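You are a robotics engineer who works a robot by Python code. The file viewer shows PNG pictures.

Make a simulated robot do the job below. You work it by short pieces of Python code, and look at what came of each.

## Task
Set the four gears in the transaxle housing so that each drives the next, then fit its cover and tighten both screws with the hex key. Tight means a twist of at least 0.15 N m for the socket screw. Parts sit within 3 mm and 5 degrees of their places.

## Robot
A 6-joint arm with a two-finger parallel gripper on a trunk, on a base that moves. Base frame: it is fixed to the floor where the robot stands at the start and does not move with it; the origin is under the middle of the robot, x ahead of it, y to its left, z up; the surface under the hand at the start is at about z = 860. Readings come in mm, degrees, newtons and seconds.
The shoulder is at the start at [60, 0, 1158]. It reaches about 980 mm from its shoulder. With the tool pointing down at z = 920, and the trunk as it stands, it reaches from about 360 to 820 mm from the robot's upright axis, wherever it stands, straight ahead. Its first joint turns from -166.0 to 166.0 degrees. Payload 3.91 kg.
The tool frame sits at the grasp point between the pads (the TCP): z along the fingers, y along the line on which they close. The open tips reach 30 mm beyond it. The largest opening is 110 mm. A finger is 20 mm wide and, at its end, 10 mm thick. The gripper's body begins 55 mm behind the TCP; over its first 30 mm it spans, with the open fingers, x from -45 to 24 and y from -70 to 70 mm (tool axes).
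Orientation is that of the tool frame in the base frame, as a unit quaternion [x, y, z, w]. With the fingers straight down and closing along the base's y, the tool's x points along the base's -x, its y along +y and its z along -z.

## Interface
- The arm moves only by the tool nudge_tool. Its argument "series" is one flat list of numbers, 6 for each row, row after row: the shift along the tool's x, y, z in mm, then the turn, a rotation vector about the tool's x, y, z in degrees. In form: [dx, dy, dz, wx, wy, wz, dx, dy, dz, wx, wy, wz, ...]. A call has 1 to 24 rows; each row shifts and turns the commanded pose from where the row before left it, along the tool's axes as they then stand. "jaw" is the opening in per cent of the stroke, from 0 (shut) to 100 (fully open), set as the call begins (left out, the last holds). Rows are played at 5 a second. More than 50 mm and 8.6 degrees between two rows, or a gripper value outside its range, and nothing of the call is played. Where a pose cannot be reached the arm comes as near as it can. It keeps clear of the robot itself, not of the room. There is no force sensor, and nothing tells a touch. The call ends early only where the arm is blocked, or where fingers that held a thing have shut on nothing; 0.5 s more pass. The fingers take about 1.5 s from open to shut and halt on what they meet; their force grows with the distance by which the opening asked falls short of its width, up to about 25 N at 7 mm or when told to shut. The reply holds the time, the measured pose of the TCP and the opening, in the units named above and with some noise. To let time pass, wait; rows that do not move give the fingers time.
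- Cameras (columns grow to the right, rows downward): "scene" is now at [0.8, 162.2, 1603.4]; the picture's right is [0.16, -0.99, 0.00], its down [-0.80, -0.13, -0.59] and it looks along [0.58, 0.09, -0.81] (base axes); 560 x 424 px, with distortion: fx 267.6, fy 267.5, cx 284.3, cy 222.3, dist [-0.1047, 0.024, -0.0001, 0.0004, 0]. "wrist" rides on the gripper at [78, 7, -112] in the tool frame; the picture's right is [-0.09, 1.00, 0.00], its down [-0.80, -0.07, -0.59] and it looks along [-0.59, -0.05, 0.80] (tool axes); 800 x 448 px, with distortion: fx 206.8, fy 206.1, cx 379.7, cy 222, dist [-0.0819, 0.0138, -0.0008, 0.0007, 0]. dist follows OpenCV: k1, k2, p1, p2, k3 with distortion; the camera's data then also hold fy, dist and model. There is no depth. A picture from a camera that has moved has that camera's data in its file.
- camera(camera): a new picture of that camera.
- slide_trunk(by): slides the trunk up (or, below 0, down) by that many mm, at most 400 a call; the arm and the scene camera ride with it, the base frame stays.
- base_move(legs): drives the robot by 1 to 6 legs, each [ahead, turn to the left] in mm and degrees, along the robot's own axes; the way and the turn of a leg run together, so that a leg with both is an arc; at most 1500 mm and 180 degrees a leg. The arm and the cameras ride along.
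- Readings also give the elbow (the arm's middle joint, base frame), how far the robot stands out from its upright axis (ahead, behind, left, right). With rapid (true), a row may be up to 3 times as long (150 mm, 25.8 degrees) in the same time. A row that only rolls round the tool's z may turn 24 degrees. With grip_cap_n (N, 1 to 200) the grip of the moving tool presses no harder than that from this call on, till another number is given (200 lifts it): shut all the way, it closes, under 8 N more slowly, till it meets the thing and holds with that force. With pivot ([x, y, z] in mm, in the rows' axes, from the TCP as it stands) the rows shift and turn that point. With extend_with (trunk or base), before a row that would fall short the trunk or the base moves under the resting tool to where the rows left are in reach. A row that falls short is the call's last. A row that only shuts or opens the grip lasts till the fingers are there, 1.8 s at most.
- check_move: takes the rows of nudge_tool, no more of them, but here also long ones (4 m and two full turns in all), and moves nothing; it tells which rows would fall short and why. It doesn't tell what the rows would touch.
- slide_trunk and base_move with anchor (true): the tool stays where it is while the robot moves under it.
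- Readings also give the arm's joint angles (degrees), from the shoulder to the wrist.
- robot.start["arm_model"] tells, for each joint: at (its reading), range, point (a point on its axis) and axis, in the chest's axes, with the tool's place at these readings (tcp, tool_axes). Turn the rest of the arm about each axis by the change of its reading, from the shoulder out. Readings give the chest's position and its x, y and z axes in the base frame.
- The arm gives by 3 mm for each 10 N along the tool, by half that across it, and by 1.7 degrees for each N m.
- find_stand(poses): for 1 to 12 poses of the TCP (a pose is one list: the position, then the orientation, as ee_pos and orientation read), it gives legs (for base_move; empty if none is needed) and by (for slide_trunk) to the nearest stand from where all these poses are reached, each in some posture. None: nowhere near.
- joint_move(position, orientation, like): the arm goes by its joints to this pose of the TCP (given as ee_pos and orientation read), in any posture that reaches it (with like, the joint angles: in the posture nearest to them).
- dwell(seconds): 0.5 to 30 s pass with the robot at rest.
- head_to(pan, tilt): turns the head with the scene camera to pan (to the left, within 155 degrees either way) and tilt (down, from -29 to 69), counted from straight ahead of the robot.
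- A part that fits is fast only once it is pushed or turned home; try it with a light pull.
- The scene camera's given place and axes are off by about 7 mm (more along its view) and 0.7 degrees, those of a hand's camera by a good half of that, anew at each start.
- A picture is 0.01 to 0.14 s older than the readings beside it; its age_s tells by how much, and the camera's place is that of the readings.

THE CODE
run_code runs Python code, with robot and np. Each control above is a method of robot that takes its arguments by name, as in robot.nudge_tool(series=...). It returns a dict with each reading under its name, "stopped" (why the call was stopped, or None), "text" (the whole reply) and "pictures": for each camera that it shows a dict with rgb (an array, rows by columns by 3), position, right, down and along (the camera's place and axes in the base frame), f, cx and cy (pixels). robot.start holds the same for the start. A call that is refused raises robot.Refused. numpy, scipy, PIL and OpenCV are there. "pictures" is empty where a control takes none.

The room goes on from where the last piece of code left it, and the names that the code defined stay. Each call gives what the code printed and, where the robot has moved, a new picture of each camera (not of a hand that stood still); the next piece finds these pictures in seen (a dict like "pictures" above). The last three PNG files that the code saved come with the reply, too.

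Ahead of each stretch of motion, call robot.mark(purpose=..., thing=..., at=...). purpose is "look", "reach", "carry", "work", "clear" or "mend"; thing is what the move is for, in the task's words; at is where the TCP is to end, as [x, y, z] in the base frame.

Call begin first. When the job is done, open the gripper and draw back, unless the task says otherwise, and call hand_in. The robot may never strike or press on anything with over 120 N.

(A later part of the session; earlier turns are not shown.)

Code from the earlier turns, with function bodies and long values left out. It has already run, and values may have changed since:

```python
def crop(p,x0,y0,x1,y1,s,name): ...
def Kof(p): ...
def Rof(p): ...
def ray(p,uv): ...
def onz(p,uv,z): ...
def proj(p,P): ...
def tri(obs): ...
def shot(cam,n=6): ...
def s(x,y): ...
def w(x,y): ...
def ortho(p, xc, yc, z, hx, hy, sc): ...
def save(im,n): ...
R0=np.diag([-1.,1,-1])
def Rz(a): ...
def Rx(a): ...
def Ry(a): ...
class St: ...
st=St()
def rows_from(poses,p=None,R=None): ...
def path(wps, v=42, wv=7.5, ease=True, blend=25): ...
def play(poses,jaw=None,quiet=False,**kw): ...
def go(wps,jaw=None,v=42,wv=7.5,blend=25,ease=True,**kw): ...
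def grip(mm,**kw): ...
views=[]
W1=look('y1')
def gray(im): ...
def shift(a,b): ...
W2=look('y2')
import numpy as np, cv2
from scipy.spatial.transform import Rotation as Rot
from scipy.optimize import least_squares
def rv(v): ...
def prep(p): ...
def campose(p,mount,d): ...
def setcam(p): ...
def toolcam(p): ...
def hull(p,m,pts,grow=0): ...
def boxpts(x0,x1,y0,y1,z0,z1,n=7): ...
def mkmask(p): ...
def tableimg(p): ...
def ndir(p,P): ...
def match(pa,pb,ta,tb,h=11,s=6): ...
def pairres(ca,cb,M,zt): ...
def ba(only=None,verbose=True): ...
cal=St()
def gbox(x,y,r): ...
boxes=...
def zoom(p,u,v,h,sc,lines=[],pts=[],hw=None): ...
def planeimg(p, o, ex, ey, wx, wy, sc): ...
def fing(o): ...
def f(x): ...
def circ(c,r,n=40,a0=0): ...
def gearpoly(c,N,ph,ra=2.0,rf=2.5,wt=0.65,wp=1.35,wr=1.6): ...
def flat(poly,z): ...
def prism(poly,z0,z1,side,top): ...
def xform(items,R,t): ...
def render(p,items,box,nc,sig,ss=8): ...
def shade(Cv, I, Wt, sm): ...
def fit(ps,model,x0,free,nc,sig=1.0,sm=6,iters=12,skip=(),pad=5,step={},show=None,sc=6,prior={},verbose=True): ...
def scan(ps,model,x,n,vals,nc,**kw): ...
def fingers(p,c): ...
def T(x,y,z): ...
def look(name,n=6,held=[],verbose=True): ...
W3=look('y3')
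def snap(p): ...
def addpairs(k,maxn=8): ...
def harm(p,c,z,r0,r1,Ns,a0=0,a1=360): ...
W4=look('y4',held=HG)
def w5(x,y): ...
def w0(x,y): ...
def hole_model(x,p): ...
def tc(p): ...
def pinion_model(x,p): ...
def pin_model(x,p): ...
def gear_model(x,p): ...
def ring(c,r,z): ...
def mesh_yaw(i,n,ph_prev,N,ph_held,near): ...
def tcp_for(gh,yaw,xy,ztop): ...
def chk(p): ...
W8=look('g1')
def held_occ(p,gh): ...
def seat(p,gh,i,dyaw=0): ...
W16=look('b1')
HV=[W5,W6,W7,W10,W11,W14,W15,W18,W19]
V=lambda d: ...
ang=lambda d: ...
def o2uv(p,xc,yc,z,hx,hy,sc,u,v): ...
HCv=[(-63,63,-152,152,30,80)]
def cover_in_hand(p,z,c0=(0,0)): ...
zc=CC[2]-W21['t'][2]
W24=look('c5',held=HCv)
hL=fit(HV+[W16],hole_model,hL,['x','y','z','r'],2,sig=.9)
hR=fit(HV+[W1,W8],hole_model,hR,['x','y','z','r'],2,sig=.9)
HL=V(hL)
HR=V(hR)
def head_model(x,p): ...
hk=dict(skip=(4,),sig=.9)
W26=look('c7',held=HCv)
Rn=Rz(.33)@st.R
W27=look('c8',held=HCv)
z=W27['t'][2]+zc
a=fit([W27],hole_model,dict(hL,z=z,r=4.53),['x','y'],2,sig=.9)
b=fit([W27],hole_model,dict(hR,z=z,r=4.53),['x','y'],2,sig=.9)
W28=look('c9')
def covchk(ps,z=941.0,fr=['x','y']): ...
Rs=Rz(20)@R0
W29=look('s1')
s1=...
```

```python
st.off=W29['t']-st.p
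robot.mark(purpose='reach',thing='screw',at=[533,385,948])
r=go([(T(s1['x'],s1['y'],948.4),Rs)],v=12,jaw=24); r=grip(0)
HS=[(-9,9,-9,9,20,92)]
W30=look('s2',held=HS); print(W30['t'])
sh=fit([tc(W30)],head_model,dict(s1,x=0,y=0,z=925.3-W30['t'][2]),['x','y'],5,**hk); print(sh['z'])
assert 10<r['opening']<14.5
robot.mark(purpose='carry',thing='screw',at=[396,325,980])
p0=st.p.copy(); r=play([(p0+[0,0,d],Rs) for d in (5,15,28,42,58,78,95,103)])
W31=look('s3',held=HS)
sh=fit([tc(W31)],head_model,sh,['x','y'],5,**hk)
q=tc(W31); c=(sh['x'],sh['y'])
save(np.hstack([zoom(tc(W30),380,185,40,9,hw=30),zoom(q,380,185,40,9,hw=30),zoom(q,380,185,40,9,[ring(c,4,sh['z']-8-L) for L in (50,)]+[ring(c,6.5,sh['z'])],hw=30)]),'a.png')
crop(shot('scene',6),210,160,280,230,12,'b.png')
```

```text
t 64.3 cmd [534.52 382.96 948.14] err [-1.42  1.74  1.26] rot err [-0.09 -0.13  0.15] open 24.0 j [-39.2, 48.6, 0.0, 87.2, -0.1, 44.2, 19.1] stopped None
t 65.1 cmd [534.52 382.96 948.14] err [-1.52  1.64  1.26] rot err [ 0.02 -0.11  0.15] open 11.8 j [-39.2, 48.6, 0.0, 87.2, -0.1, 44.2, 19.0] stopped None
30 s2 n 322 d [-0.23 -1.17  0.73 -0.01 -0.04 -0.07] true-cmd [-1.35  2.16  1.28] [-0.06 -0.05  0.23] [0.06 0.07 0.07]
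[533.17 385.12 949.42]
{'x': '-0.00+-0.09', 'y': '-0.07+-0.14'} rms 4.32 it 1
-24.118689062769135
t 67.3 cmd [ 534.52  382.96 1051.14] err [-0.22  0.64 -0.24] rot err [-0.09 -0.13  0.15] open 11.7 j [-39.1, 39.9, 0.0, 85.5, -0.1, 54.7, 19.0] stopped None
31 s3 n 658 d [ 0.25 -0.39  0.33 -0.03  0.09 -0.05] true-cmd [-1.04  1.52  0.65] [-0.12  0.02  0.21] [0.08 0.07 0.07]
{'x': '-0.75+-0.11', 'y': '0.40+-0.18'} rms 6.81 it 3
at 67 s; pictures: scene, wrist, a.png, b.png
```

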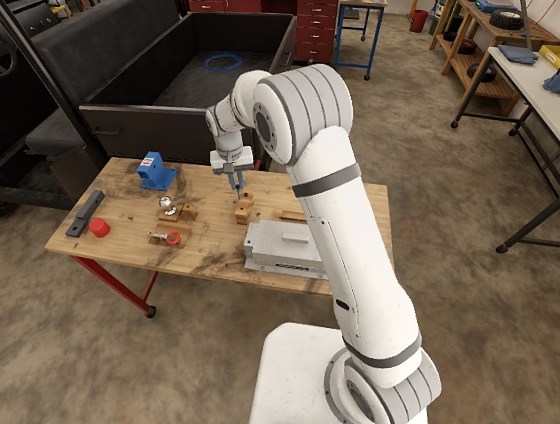

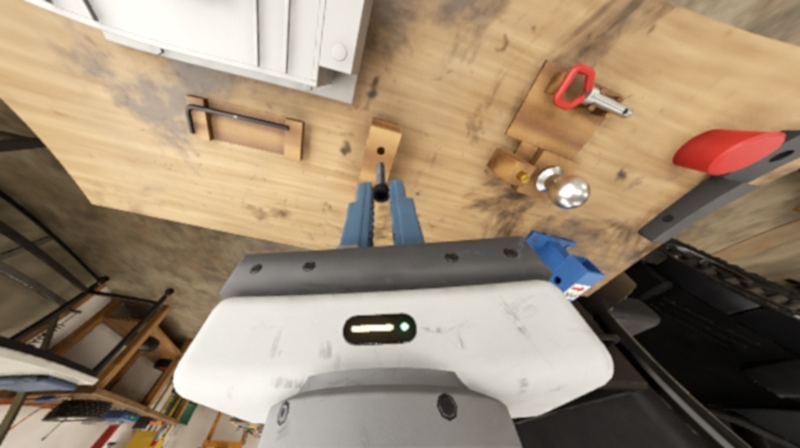

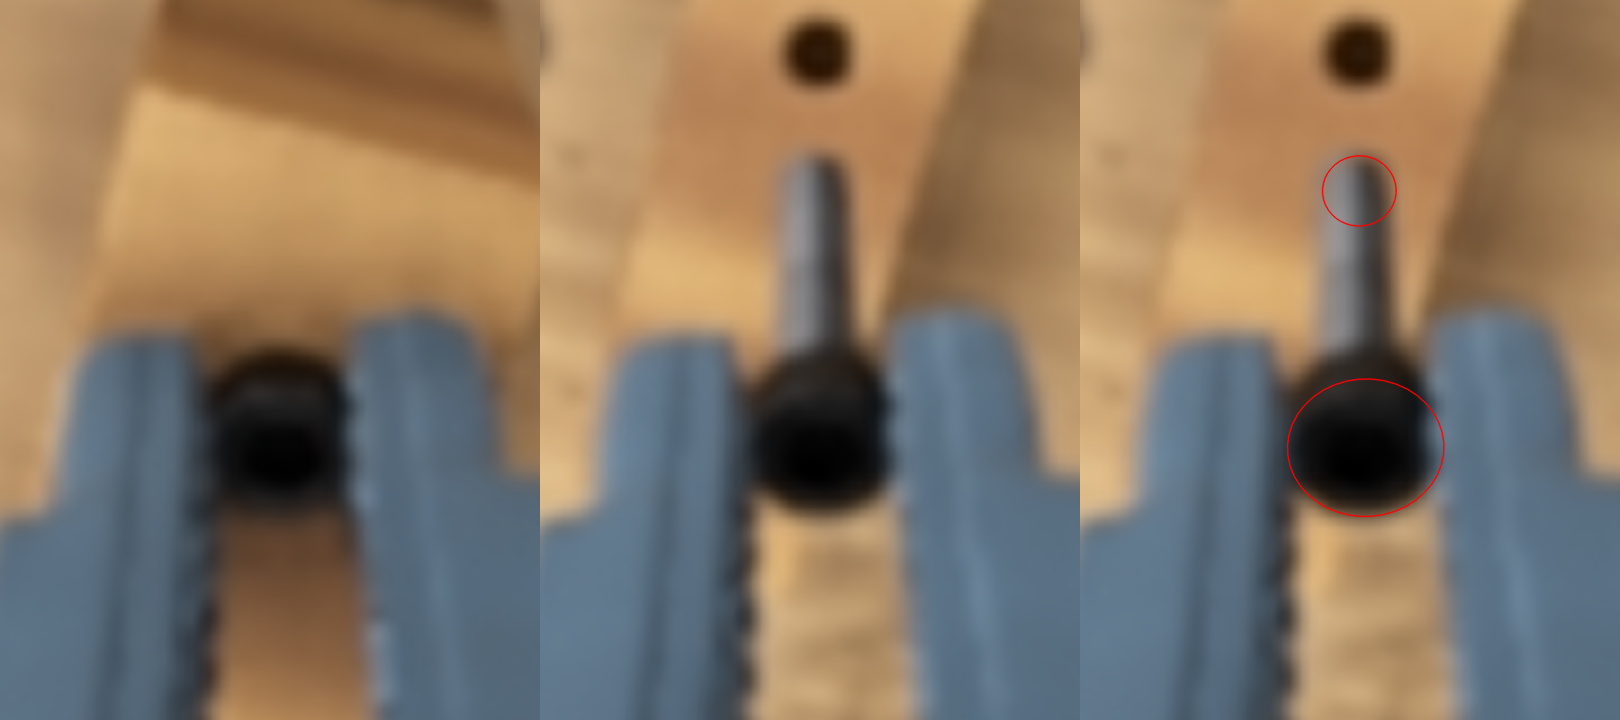

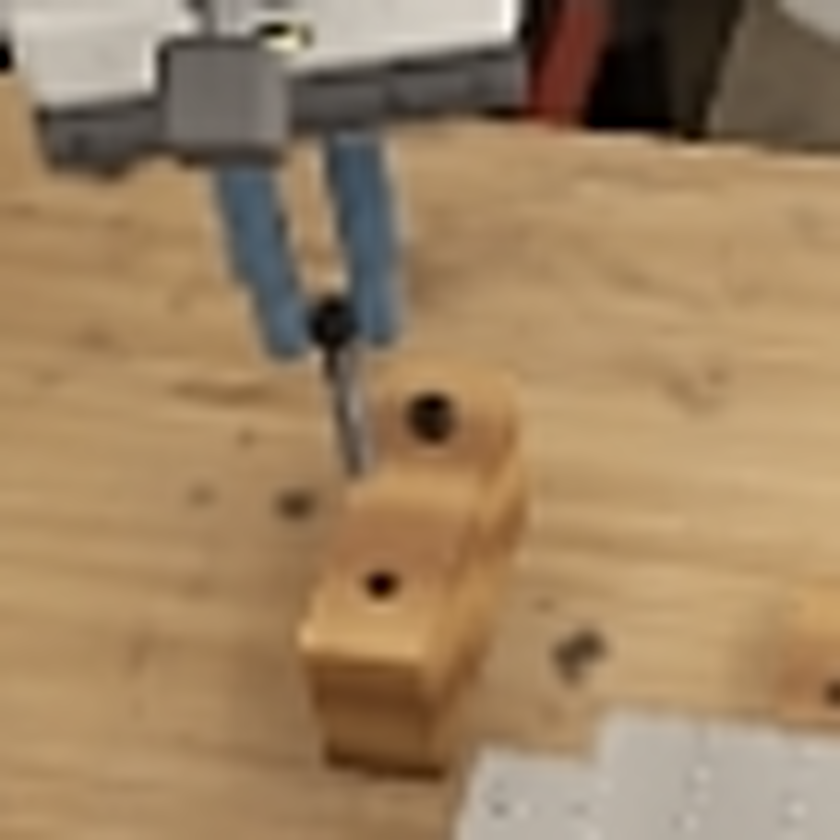

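```python
CL=HL+[.4,.15,43.9]; CR=HR+[.75,0,43.9]
st.off=np.array([-.8,1.8,0]); Rs=Rz(110)@R0
robot.mark(purpose='carry',thing='screw',at=[CL[0],CL[1],980])
r=go([(T(CL[0],CL[1],1056),Rs),(T(CL[0],CL[1],1043),Rs)],wv=8.3,blend=10)
W32=look('s4',held=HS); ba(verbose=False); print(cal.mount,cal.zt); addpairs(len(views)-1); ba(verbose=False); print(cal.mount,cal.zt,W32['d'],W32['t']-st.p)
def refit():
    global hL,hR,HL,HR
    hL=fit(HV+[W16],hole_model,hL,['x','y','z'],2,sig=.9,verbose=False); hR=fit(HV+[W1,W8],hole_model,hR,['x','y','z'],2,sig=.9,verbose=False); HL=V(hL);HR=V(hR); print('HL',HL,'HR',HR)
refit(); CL,CR=covchk([W28]); print(W32['t']-CL)
save(np.hstack([zoom(W32,380,175,35,12,hw=25),zoom(W32,380,175,35,12,[ring(CL,4.5,941),ring(W32['t']+W32['R'][:,2]*82,4,W32['t'][2]-82)],hw=25)]),'a.png')
crop(shot('scene',6),215,195,285,265,12,'b.png')
```

```text
t 70.4 cmd [ 396.88  323.04 1043.  ] err [-1.78  1.76 -0.7 ] rot err [ 0.2   0.28 -0.05] open 11.7 j [-44.0, 24.5, 0.0, 115.5, 0.4, 40.1, -66.4] stopped None
32 s4 n 262 d [ 0.7  -1.    0.22 -0.13 -0.    0.11] true-cmd [-0.14  0.7  -0.65] [0.11 0.31 0.14] [0.12 0.24 0.25]
[-1.72 -1.95 -0.29 -0.31 -0.03 -0.13] 857.2471526041378
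[-1.74 -1.95 -0.29 -0.31 -0.03 -0.13] 857.2513636445643 [-0.29 -0.35  0.58 -0.18  0.06  0.07] [-1.13  1.36 -0.29]
HL [394.93 324.62 897.17] HR [451.37  54.47 897.05]
cover holes [ 0.43  0.18 43.83] [ 0.79 -0.09 43.95]
[  0.39  -0.4  101.71]
at 70 s; pictures: scene, wrist, a.png, b.png
```

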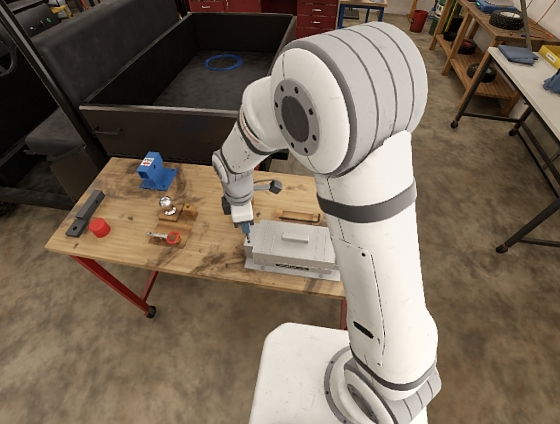

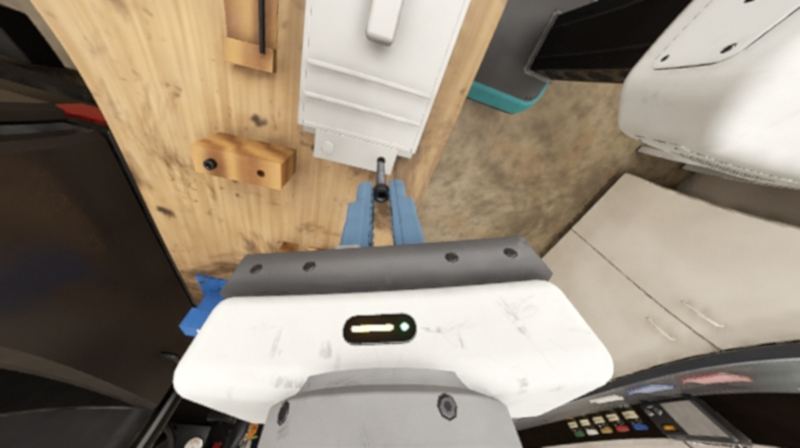

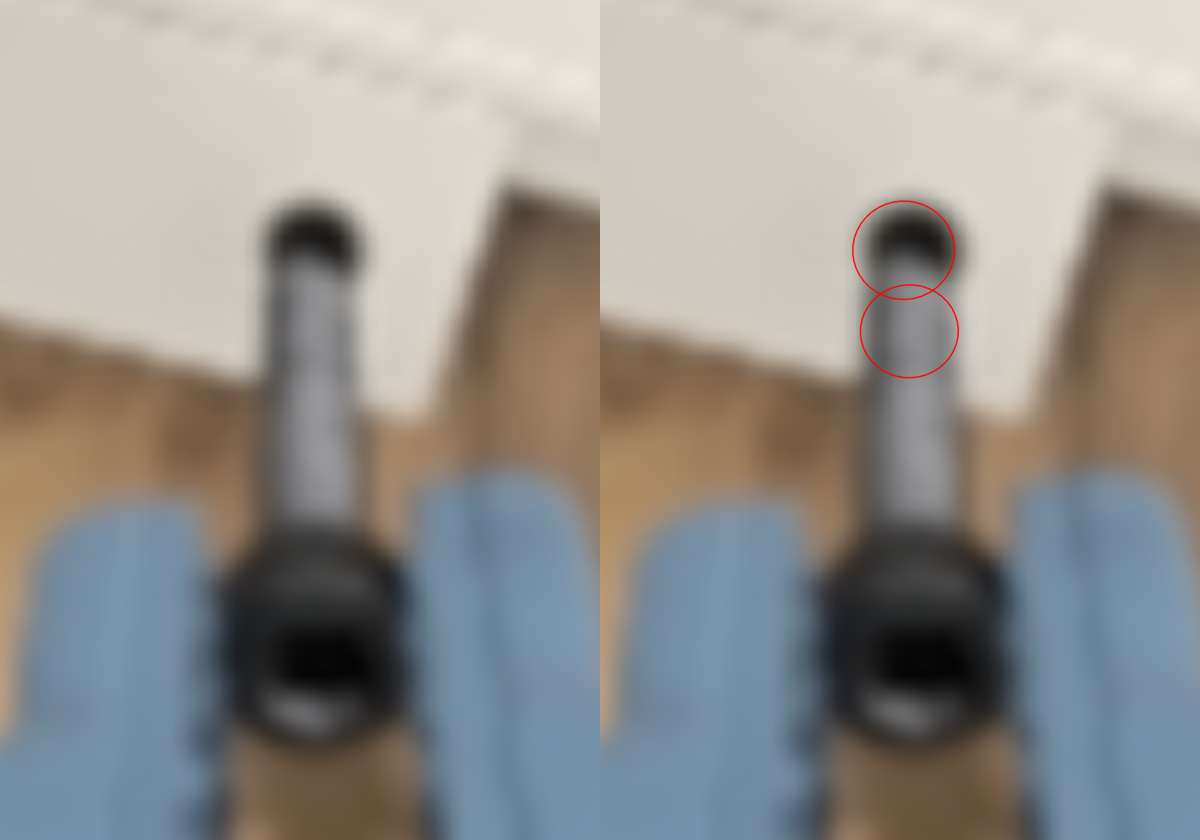

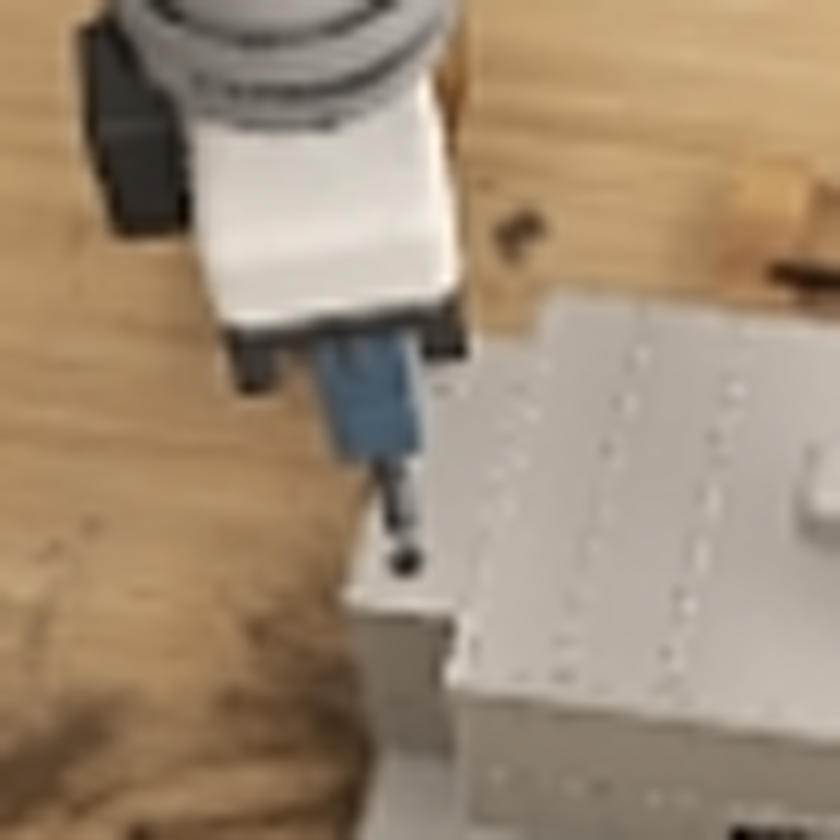

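```python
def side_check(C,name,n=10):
    Sx=shot('scene',n); uv=proj(Sx,C)[0]
    # shift the model onto the hole as the scene camera sees it
    g=Sx['rgb'].mean(2); return Sx,uv
Sx,uv=side_check(CL,'a.png'); print(uv)
uvh=np.array([215+405.5/12-.5,195+561.5/12-.5]); Cs=onz(Sx,uvh,941)
hh=fit([Sx],hole_model,dict(x=Cs[0],y=Cs[1],z=941,r=4.5),['x','y'],2,sig=.6,pad=2); Cs=V(hh); print(Cs-CL)
az=np.arctan2(Cs[1]-162,Cs[0]); ex=np.array([np.sin(az),-np.cos(az),0])
im=planeimg(Sx,Cs+[0,0,50],ex,[0,0,-1],30,65,8).copy(); cv2.line(im,(240,0),(240,1040),(255,0,0),1)
for z in (10,20,30,70): cv2.line(im,(180,(115-z)*8),(200,(115-z)*8),(255,0,0),1)
save(im,'a.png')
def screw_model(x,p):
    it=[('face',flat(circ((x['hx'],x['hy']),4.53),x['hz']),None,5)] if 'hx' in x else []
    c=(0,0); s=[('side',flat(circ(c,3.4),-8-x['L']),flat(circ(c,x['r']),-7.3-x['L']),6),('side',flat(circ(c,x['r']),-7.3-x['L']),flat(circ(c,x['r']),-8),6)]+prism(circ(c,6.5),-8,0,1,2)+[('face',flat(circ(c,3.6),0),None,3)]
    return it+xform(s,rv([x['ax'],x['ay'],0]),V(x))+fingers(p,4)
q=tc(W32); ht=R0@W32['R'].T@(CL-W32['t']); print(ht)
sc_=dict(x=-.5,y=0,z=-24.1,L=55,r=4,ax=0,ay=0,hx=ht[0],hy=ht[1],hz=ht[2])
sc_=fit([q],screw_model,sc_,['x','y','L','ax','hx','hy','r'],7,step=dict(ax=.3,ay=.3,L=1),show='b.png',sc=12,**hk)
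s31={k:v for k,v in sc_.items() if k[0]!='h'}; s31=fit([tc(W31)],screw_model,s31,['x','L','ax','r'],7,step=dict(ax=.3,ay=.3,L=1),**hk)
```

```text
[250.51 241.36]
{'x': '394.93+-0.90', 'y': '331.13+-1.03'} rms 10.16 it 12
[-0.43  6.33  0.  ]
[   0.18   -0.37 -101.71]
{'x': '-0.80+-0.19', 'y': '0.59+-0.28', 'L': '54.91+-1.29', 'ax': '-0.69+-0.36', 'hx': '0.56+-0.14', 'hy': '0.29+-0.11', 'r': '3.88+-0.24'} rms 7.59 it 5
{'x': '-1.27+-0.12', 'L': '51.78+-1.00', 'ax': '0.95+-0.17', 'r': '2.28+-0.18'} rms 6.91 it 12
at 70 s; pictures: a.png, b.png
```

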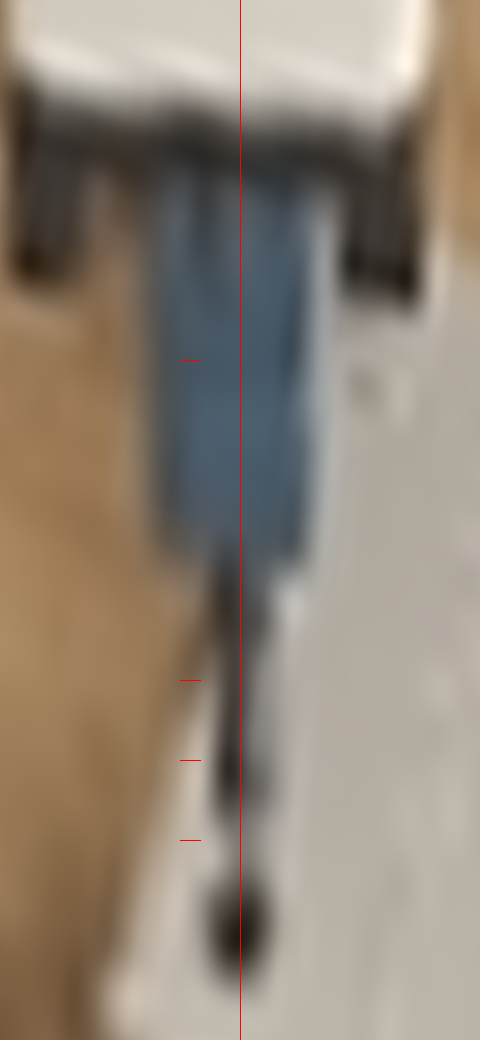

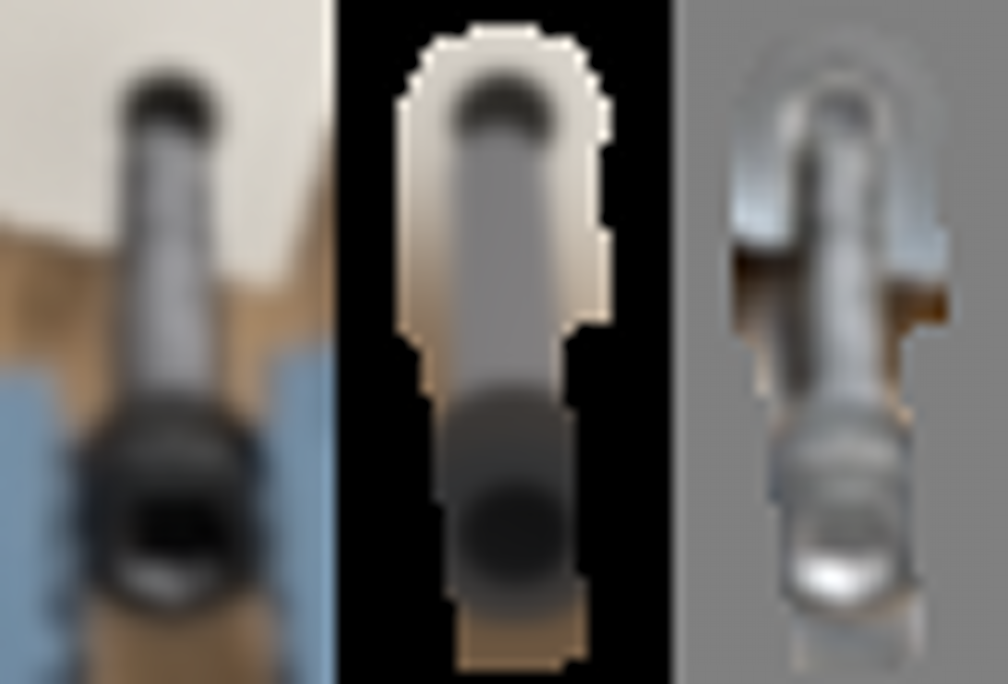

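```python
p0=st.p+[-.7,.9,0]
r=play([(p0+[0,0,-d],Rs) for d in (3,7,11,14,17,20)])
W33=look('s5',held=HS); print(W33['t']-CL)
save(np.hstack([zoom(W32,380,175,35,12,hw=25),zoom(W33,380,175,35,12,hw=25)]),'a.png')
crop(shot('scene',6),215,195,285,265,12,'b.png')
```

```text
t 72.1 cmd [ 396.18  323.94 1023.  ] err [-1.18  1.06 -1.3 ] rot err [ 0.2   0.28 -0.05] open 11.7 j [-44.0, 26.6, 0.0, 116.1, 0.4, 37.4, -66.3] stopped None
33 s5 n 324 d [ 0.04  0.56 -0.09 -0.17  0.13  0.09] true-cmd [-0.31  0.57 -0.49] [0.06 0.39 0.05] [0.09 0.2  0.21]
[ 0.51 -0.29 81.51]
at 72 s; pictures: scene, wrist, a.png, b.png
```

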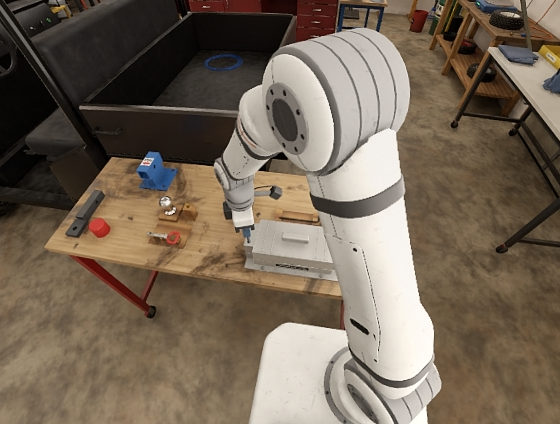

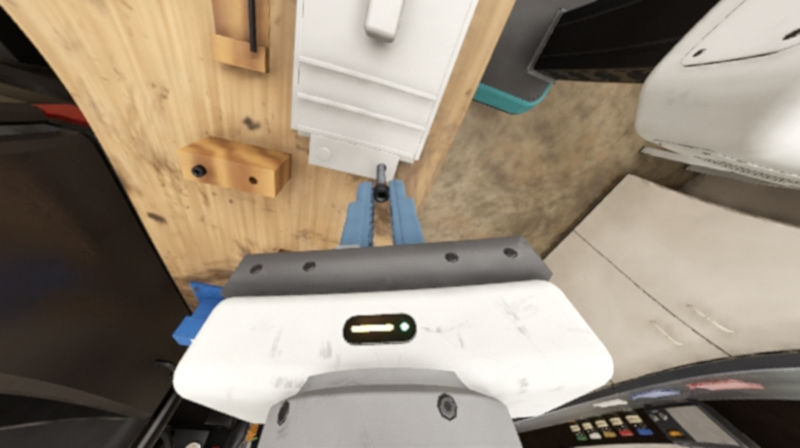

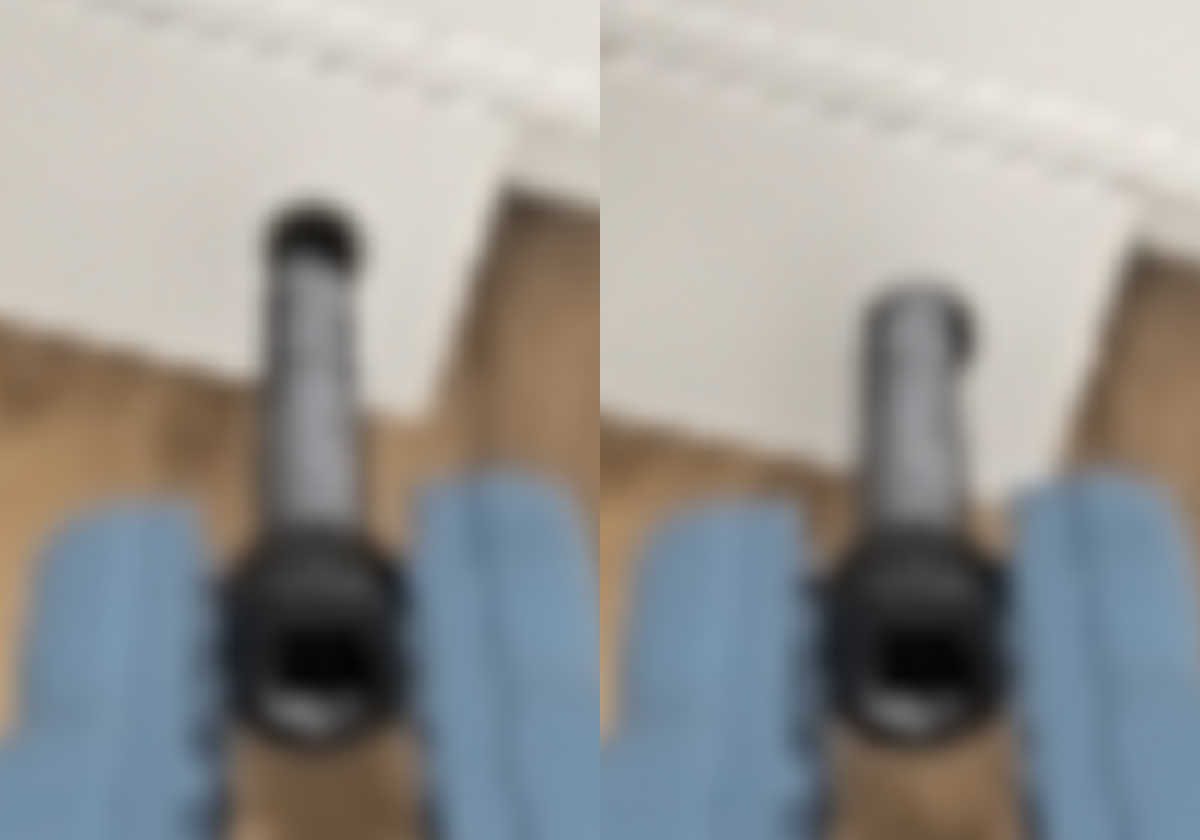

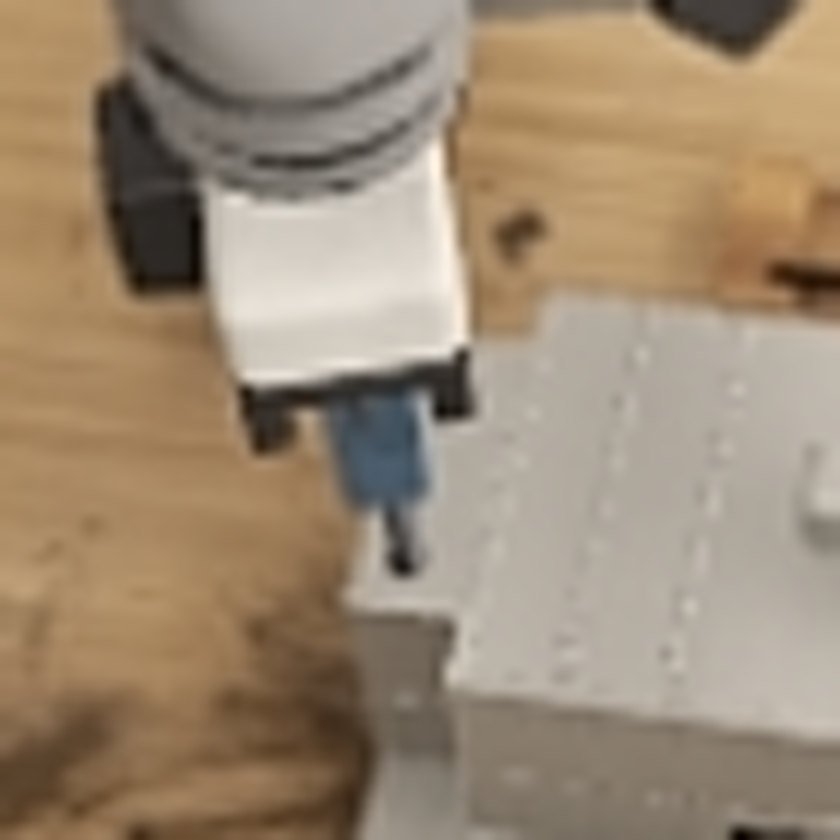

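```python
p0=st.p+[-.9,-.2,0]
r=play([(p0+[0,0,-d],Rs) for d in (4,11,19,27,33,37,40)])
W34=look('s6',held=HS); print(W34['t']-CL,'gap',W34['t'][2]-32.1-941.1)
if W34['t'][2]-st.p[2]<.9:
    r=play([(st.p+[0,0,-d],Rs) for d in (2,4)])
    W34=look('s7',held=HS); print(W34['t']-CL,'gap',W34['t'][2]-32.1-941.1)
save(np.hstack([zoom(W33,380,175,35,12,hw=25),zoom(W34,380,175,35,12,hw=25)]),'a.png')
```

```text
t 73.7 cmd [395.28 323.74 983.  ] err [-0.38  1.16 -0.8 ] rot err [ 0.2   0.28 -0.05] open 11.7 j [-44.1, 30.9, 0.0, 117.0, 0.5, 32.2, -66.3] stopped None
34 s6 n 287 d [-0.16 -0.87  1.12 -0.1   0.08 -0.05] true-cmd [-0.69  1.55  0.01] [0.06 0.31 0.02] [0.08 0.18 0.25]
[-0.77  0.49 42.01] gap 9.808704145431761
t 74.4 cmd [395.28 323.74 979.  ] err [-2.08  2.16  0.3 ] rot err [ 0.2   0.28 -0.05] open 11.8 j [-44.1, 31.3, 0.0, 117.1, 0.6, 31.7, -66.5] stopped None
35 s7 n 343 d [-0.27 -0.81  0.11 -0.01  0.11 -0.04] true-cmd [-0.91  1.3   0.13] [0.09 0.36 0.02] [0.08 0.16 0.25]
[-0.99  0.25 38.13] gap 5.926635356418728
at 74 s; pictures: scene, wrist, a.png
```

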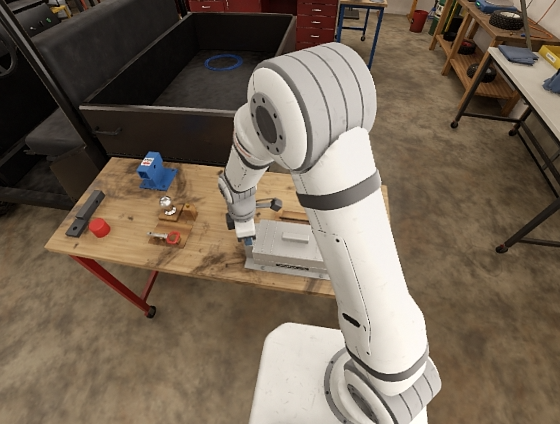

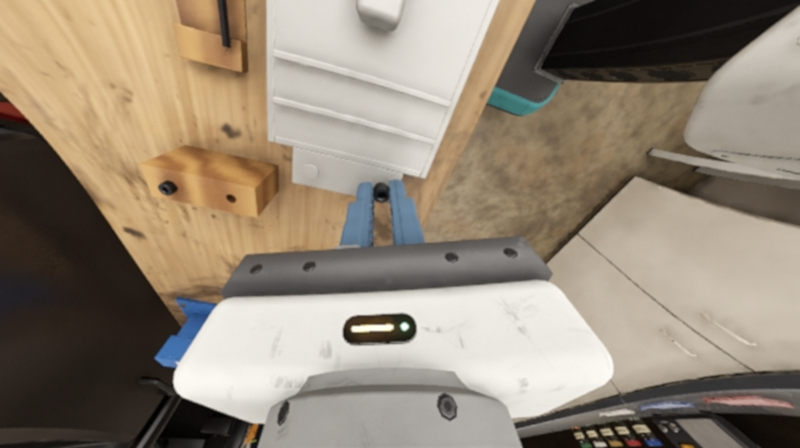

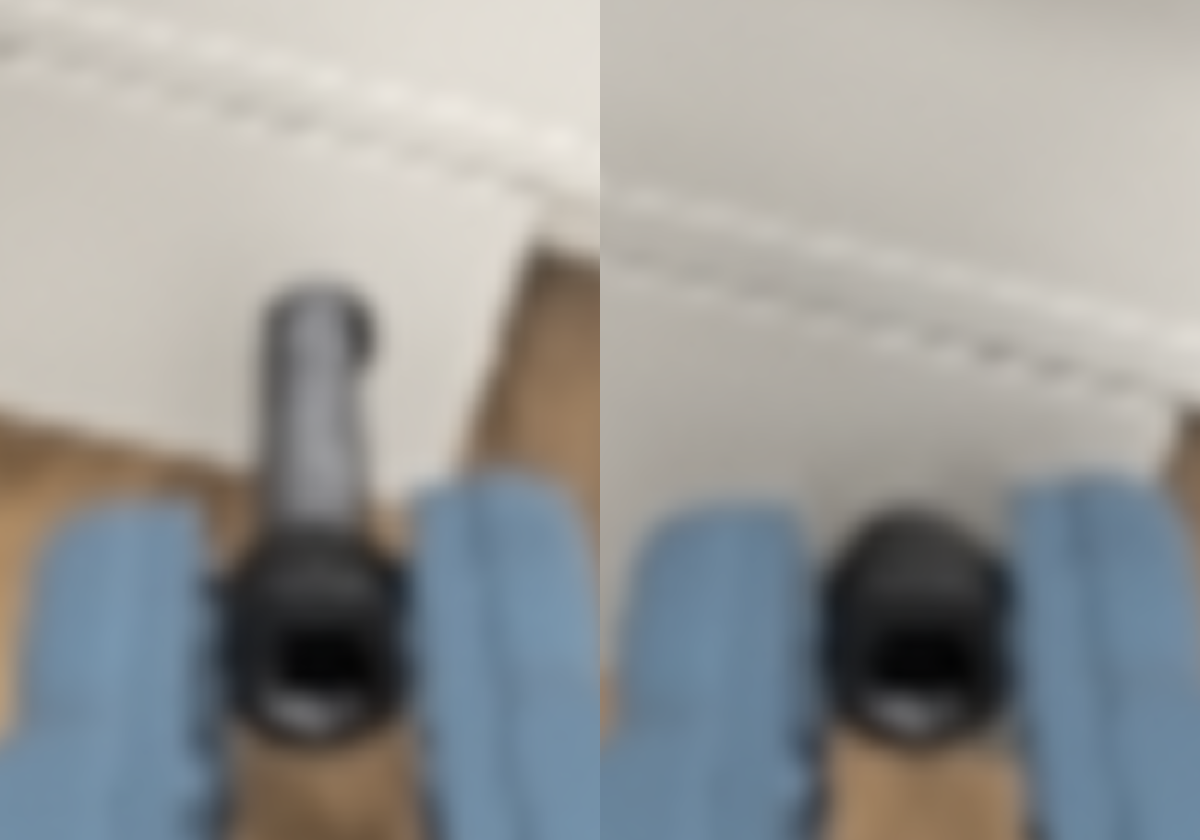

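```python
r=play([(st.p+[0,0,-d],Rs) for d in (2,4)])
W36=look('s8',held=HS); print(W36['t']-CL,'gap',W36['t'][2]-32.1-941.1)
save(np.hstack([zoom(W34,380,175,35,12,hw=25),zoom(W36,380,175,35,12,hw=25)]),'a.png')
```

```text
t 75.0 cmd [395.28 323.74 975.  ] err [-2.08  2.16  4.2 ] rot err [ 0.29  0.22 -0.05] open 11.7 j [-44.1, 31.5, 0.0, 117.0, 0.5, 31.6, -66.3] stopped None
36 s8 n 412 d [-0.24 -0.75  0.1  -0.01  0.11 -0.04] true-cmd [-1.    1.3   4.11] [0.1  0.26 0.02] [0.06 0.14 0.21]
[-1.08  0.24 38.11] gap 5.907794013085095
at 75 s; pictures: scene, wrist, a.png
```

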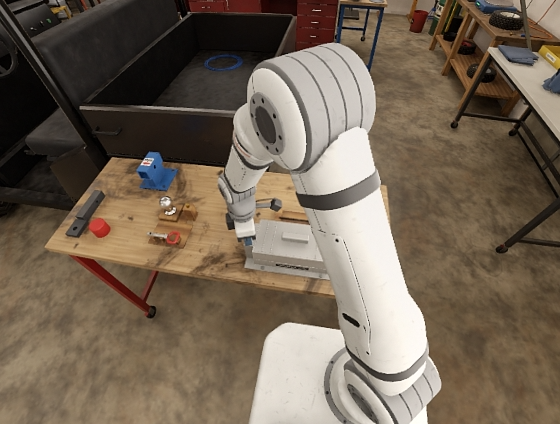

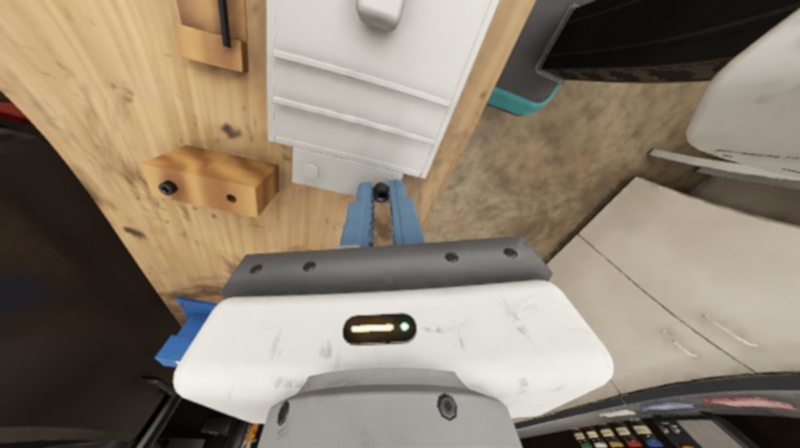

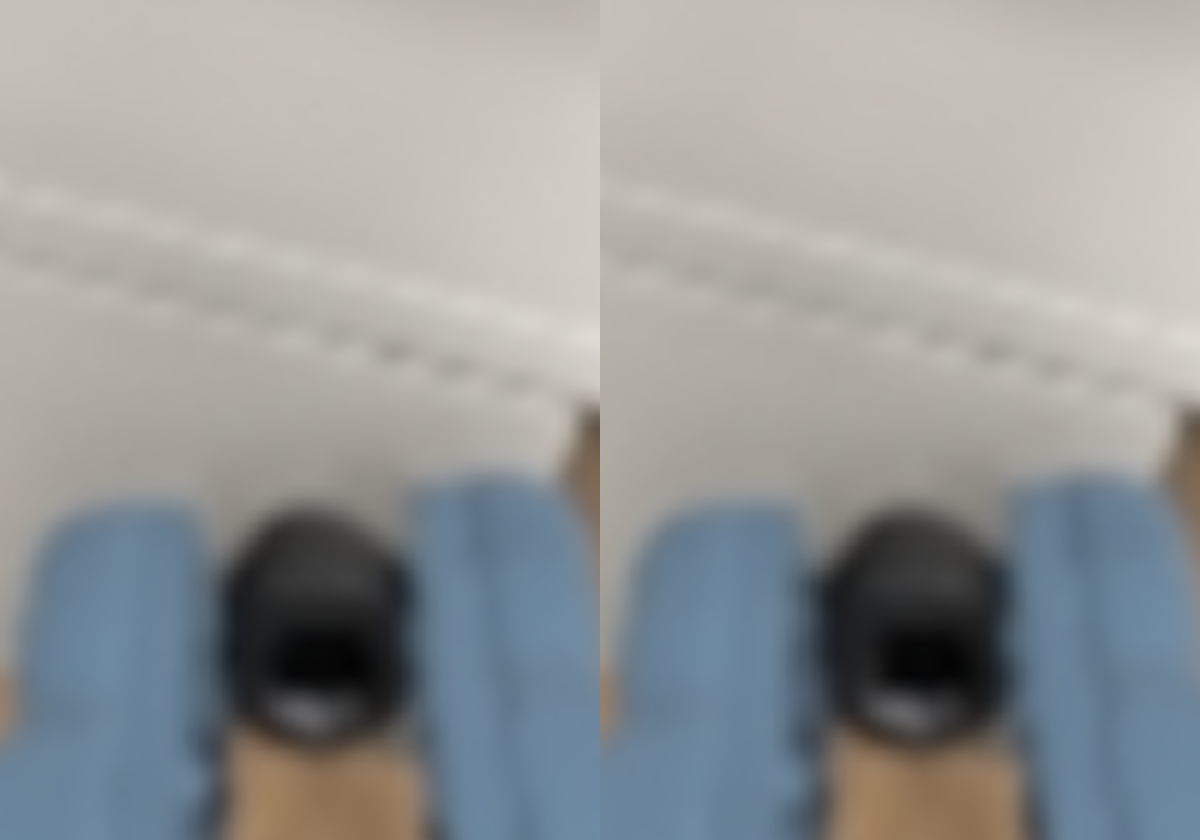

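```python
def roll(deg,step=23.5,jaw=None,**kw_):
    n=int(np.ceil(abs(deg)/step+1)); w_=np.ones(n); w_[0]=w_[-1]=.5; a=np.cumsum(w_)/w_.sum()*deg; R=st.R.copy()
    return play([(st.p,R@Rz(x)) for x in a],jaw,**kw_)
def rows_from(poses,p=None,R=None):
    p=st.p.copy() if p is None else p; R=st.R.copy() if R is None else R; out=[]
    for q,Q in poses:
        out+= list(R.T@(np.array(q)-p))+list(Rot.from_matrix(R.T@Q).as_rotvec(degrees=True)); p=np.array(q,float);R=Q
    return [round(float(x),6)+0. for x in out]
robot.mark(purpose='work',thing='screw',at=[CL[0],CL[1],978])
play([(st.p+[.6,-.3,1.8],st.R)],quiet=True)
r=roll(225)
W37=look('s9',held=HS); print(W37['t']-CL,'gap',W37['t'][2]-32.1-941.1)
ba(verbose=False); addpairs(len(views)-1); ba(verbose=False); print(cal.mount,cal.zt,W37['d'],W37['t']-st.p, W37['t']-W36['t'])
refit(); CL,CR=covchk([W28]); print(W37['t']-HL)
save(np.hstack([zoom(W36,380,175,35,12,hw=25),zoom(W37,380,175,35,12,hw=25)]),'a.png')
```

```text
t 78.3 cmd [395.88 323.44 976.8 ] err [-1.38  0.76  2.  ] rot err [-0.12  0.19 -0.  ] open 11.8 j [-44.1, 31.5, 0.0, 117.0, 0.1, 31.8, 158.9] stopped None
37 s9 n 618 d [ 1.01 -0.13  0.88 -0.28  0.05 -0.09] true-cmd [-1.04  1.31  1.03] [-0.32  0.34  0.08] [0.07 0.07 0.14]
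[-0.52 -0.05 36.83] gap 4.625115153821639
[-1.54 -1.83 -0.3  -0.33 -0.05 -0.14] 857.2592007484751 [ 0.67 -0.    0.87 -0.24  0.05 -0.1 ] [-1.39  1.43  1.01] [ 0.28 -0.4  -1.27]
HL [394.78 324.76 897.18] HR [451.24  54.69 897.06]
cover holes [ 0.42  0.17 43.82] [ 0.77 -0.11 43.94]
[-0.29  0.11 80.63]
at 78 s; pictures: scene, wrist, a.png
```

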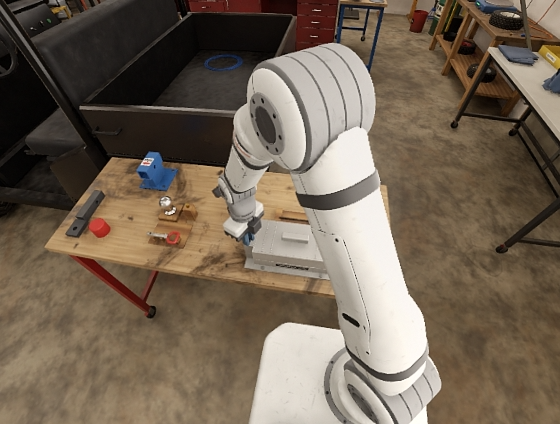

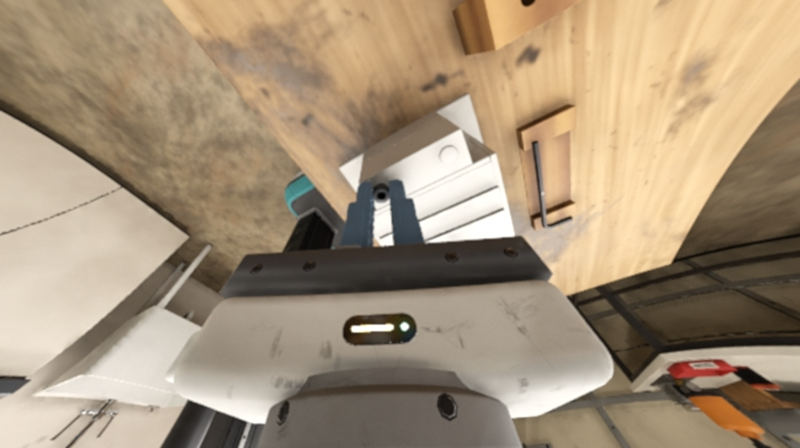

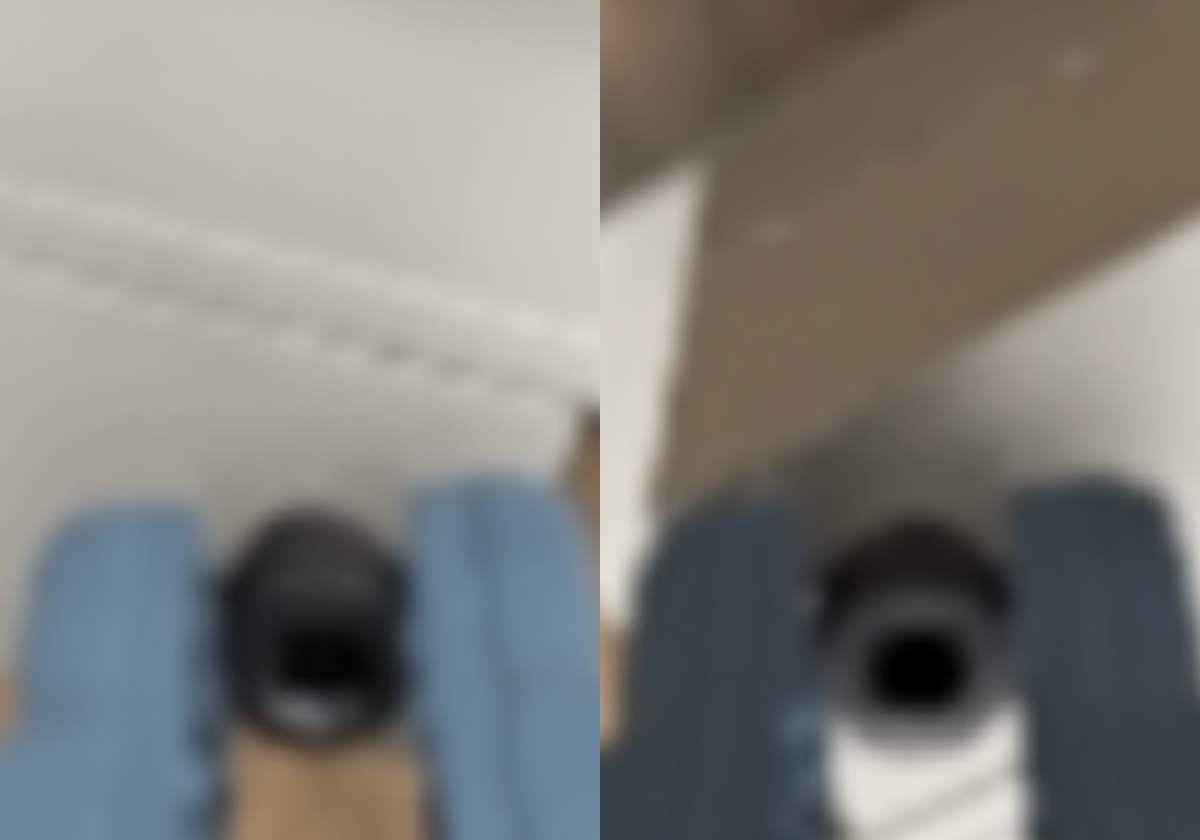

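```python
robot.mark(purpose='work',thing='screw',at=[CL[0],CL[1],980])
r=play([(st.p+[0,0,d],st.R) for d in (2,4)])
W38=look('s10',held=HS); print(W38['t']-W37['t'])
save(np.hstack([zoom(W37,380,175,35,12,hw=25),zoom(W38,380,175,35,12,hw=25)]),'a.png')
```

```text
t 78.8 cmd [395.88 323.44 980.8 ] err [-1.38  0.76 -2.  ] rot err [-0.18  0.29 -0.  ] open 11.8 j [-44.1, 31.4, 0.0, 117.1, 0.1, 31.8, 158.9] stopped None
38 s10 n 876 d [ 0.69 -0.    0.87 -0.24  0.04 -0.1 ] true-cmd [-1.36  1.48 -2.96] [-0.34  0.39  0.09] [0.05 0.04 0.07]
[0.03 0.05 0.03]
at 79 s; pictures: scene, wrist, a.png
```

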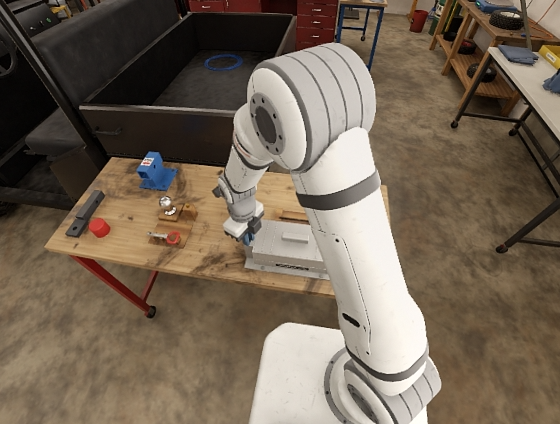

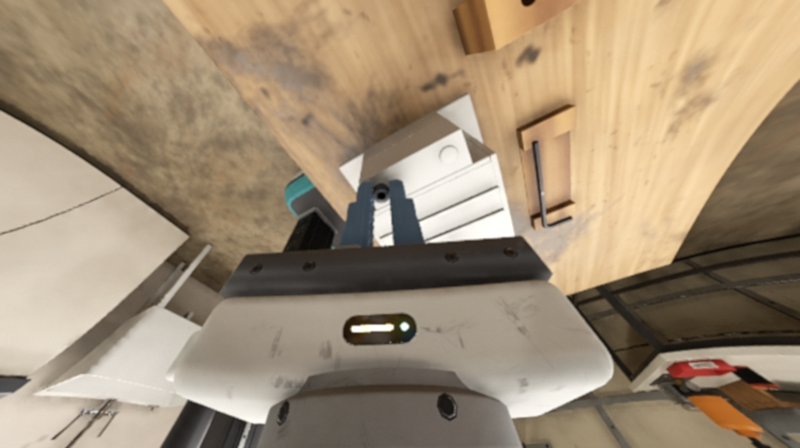

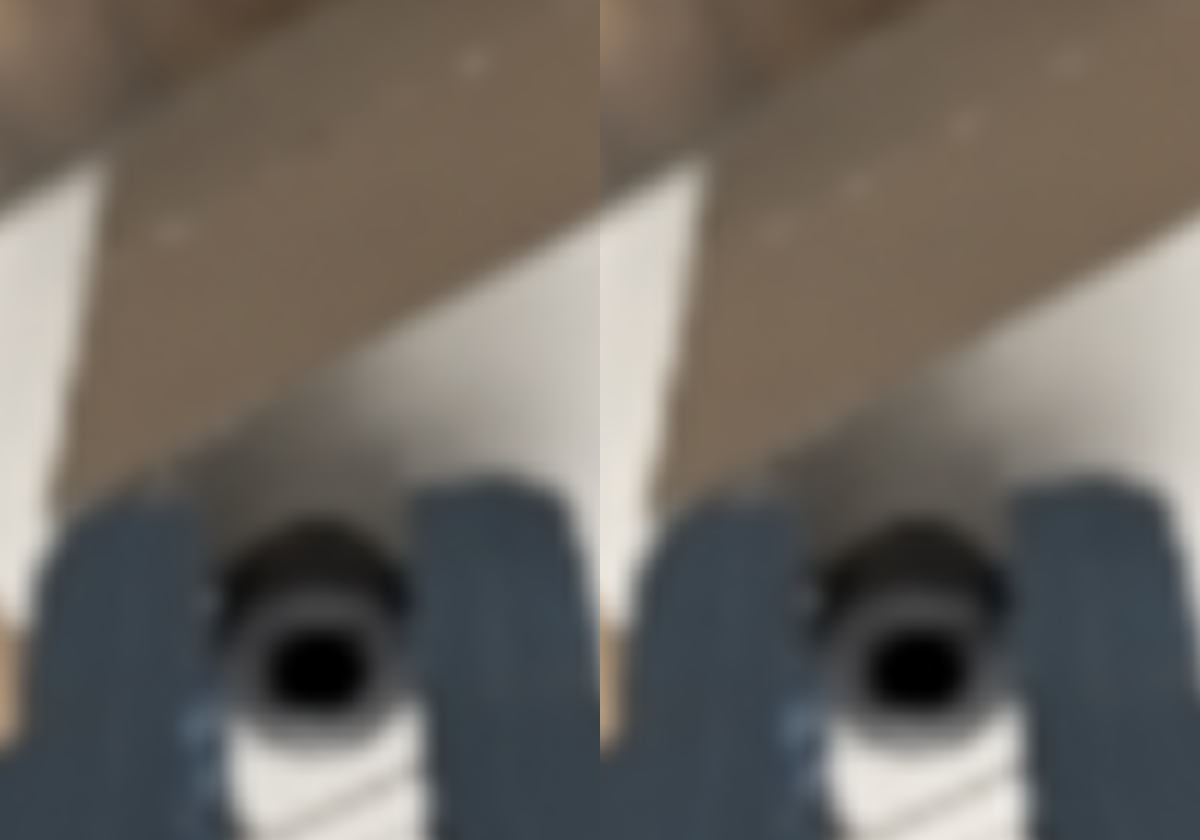

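```python
AM=robot.start['arm_model']; JI=[0,1,3,4,5,6]; AT=np.array(AM['at'])[JI]; RG=np.array(AM['range'])[JI]; AX=np.array(AM['axis'])[JI]; PT=np.array(AM['point'])[JI]
def fk(q):
    R=np.eye(3);t=np.zeros(3)
    for a,p,d in zip(AX,PT,q-AT):
        Ri=rv(a/np.linalg.norm(a)*d); t=t+R@(p-Ri@p); R=R@Ri
    return R@np.array(AM['tcp'])+t,R@np.array(AM['tool_axes']).T
def ik(p,R,q0,chest):
    def f(q):
        a,A=fk(q); return np.r_[a+chest-p,Rot.from_matrix(A@R.T).as_rotvec(degrees=True)*4]
    s=least_squares(f,q0,method='lm'); return s.x,np.abs(s.fun).max()
qn=lambda: np.array(st.r['joint angles'])[JI]
CH=np.array([0,-1.2,1157.4]); print(fk(qn())[0]+CH)
KV=[W1,W2,W3,W4,W29,W31,W37,W16]
def keyline(x):
    rb=x['rb']; a=np.radians(np.linspace(0,90,7))
    return np.array([(0,x['L'])]+[(rb-rb*np.cos(t),rb-rb*np.sin(t)) for t in a]+[(x['S'],0)]),np.r_[0,a,np.pi/2]
def key_items(x,c=1):
    P,a=keyline(x); h=np.radians(np.arange(6)*60+x['ph']); rr=x['w']/2/np.cos(np.pi/6)
    S=[np.c_[p[0]+rr*np.cos(h)*np.cos(t),p[1]+rr*np.cos(h)*np.sin(t),rr*np.sin(h)] for p,t in zip(P,a)]
    S=[S[0]+(S[1]-S[0])*f for f in np.linspace(0,1,7)[:-1]]+S[1:]
    return [('hull',np.vstack([S[i],S[i+1]]),None,c) for i in range(len(S)-1)]
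def key_model(x,p): return xform(key_items(x),Rz(x['az'])@Rx(x['ax'])@Ry(x['ay']),V(x))
print(tri([(W1,(624,120.5)),(W29,(260,145)),(W37,(535,142))]),tri([(W1,(515,153)),(W29,(141,150)),(W37,(571,218))]))
save(np.vstack([ortho(p,555,200,878,36,90,7) for p in (W3,W29,W37)]),'a.png')
```

```text
[393.89 322.56 978.56]
(array([546.92, 261.57, 873.76]), [np.float64(0.37660439997912937), np.float64(0.35288656271165264), np.float64(0.03425681123220183)]) (array([583.6 , 125.45, 873.02]), [np.float64(0.48472658346358544), np.float64(0.4374459331143785), np.float64(0.5891071019667307)])
at 79 s; pictures: a.png
```

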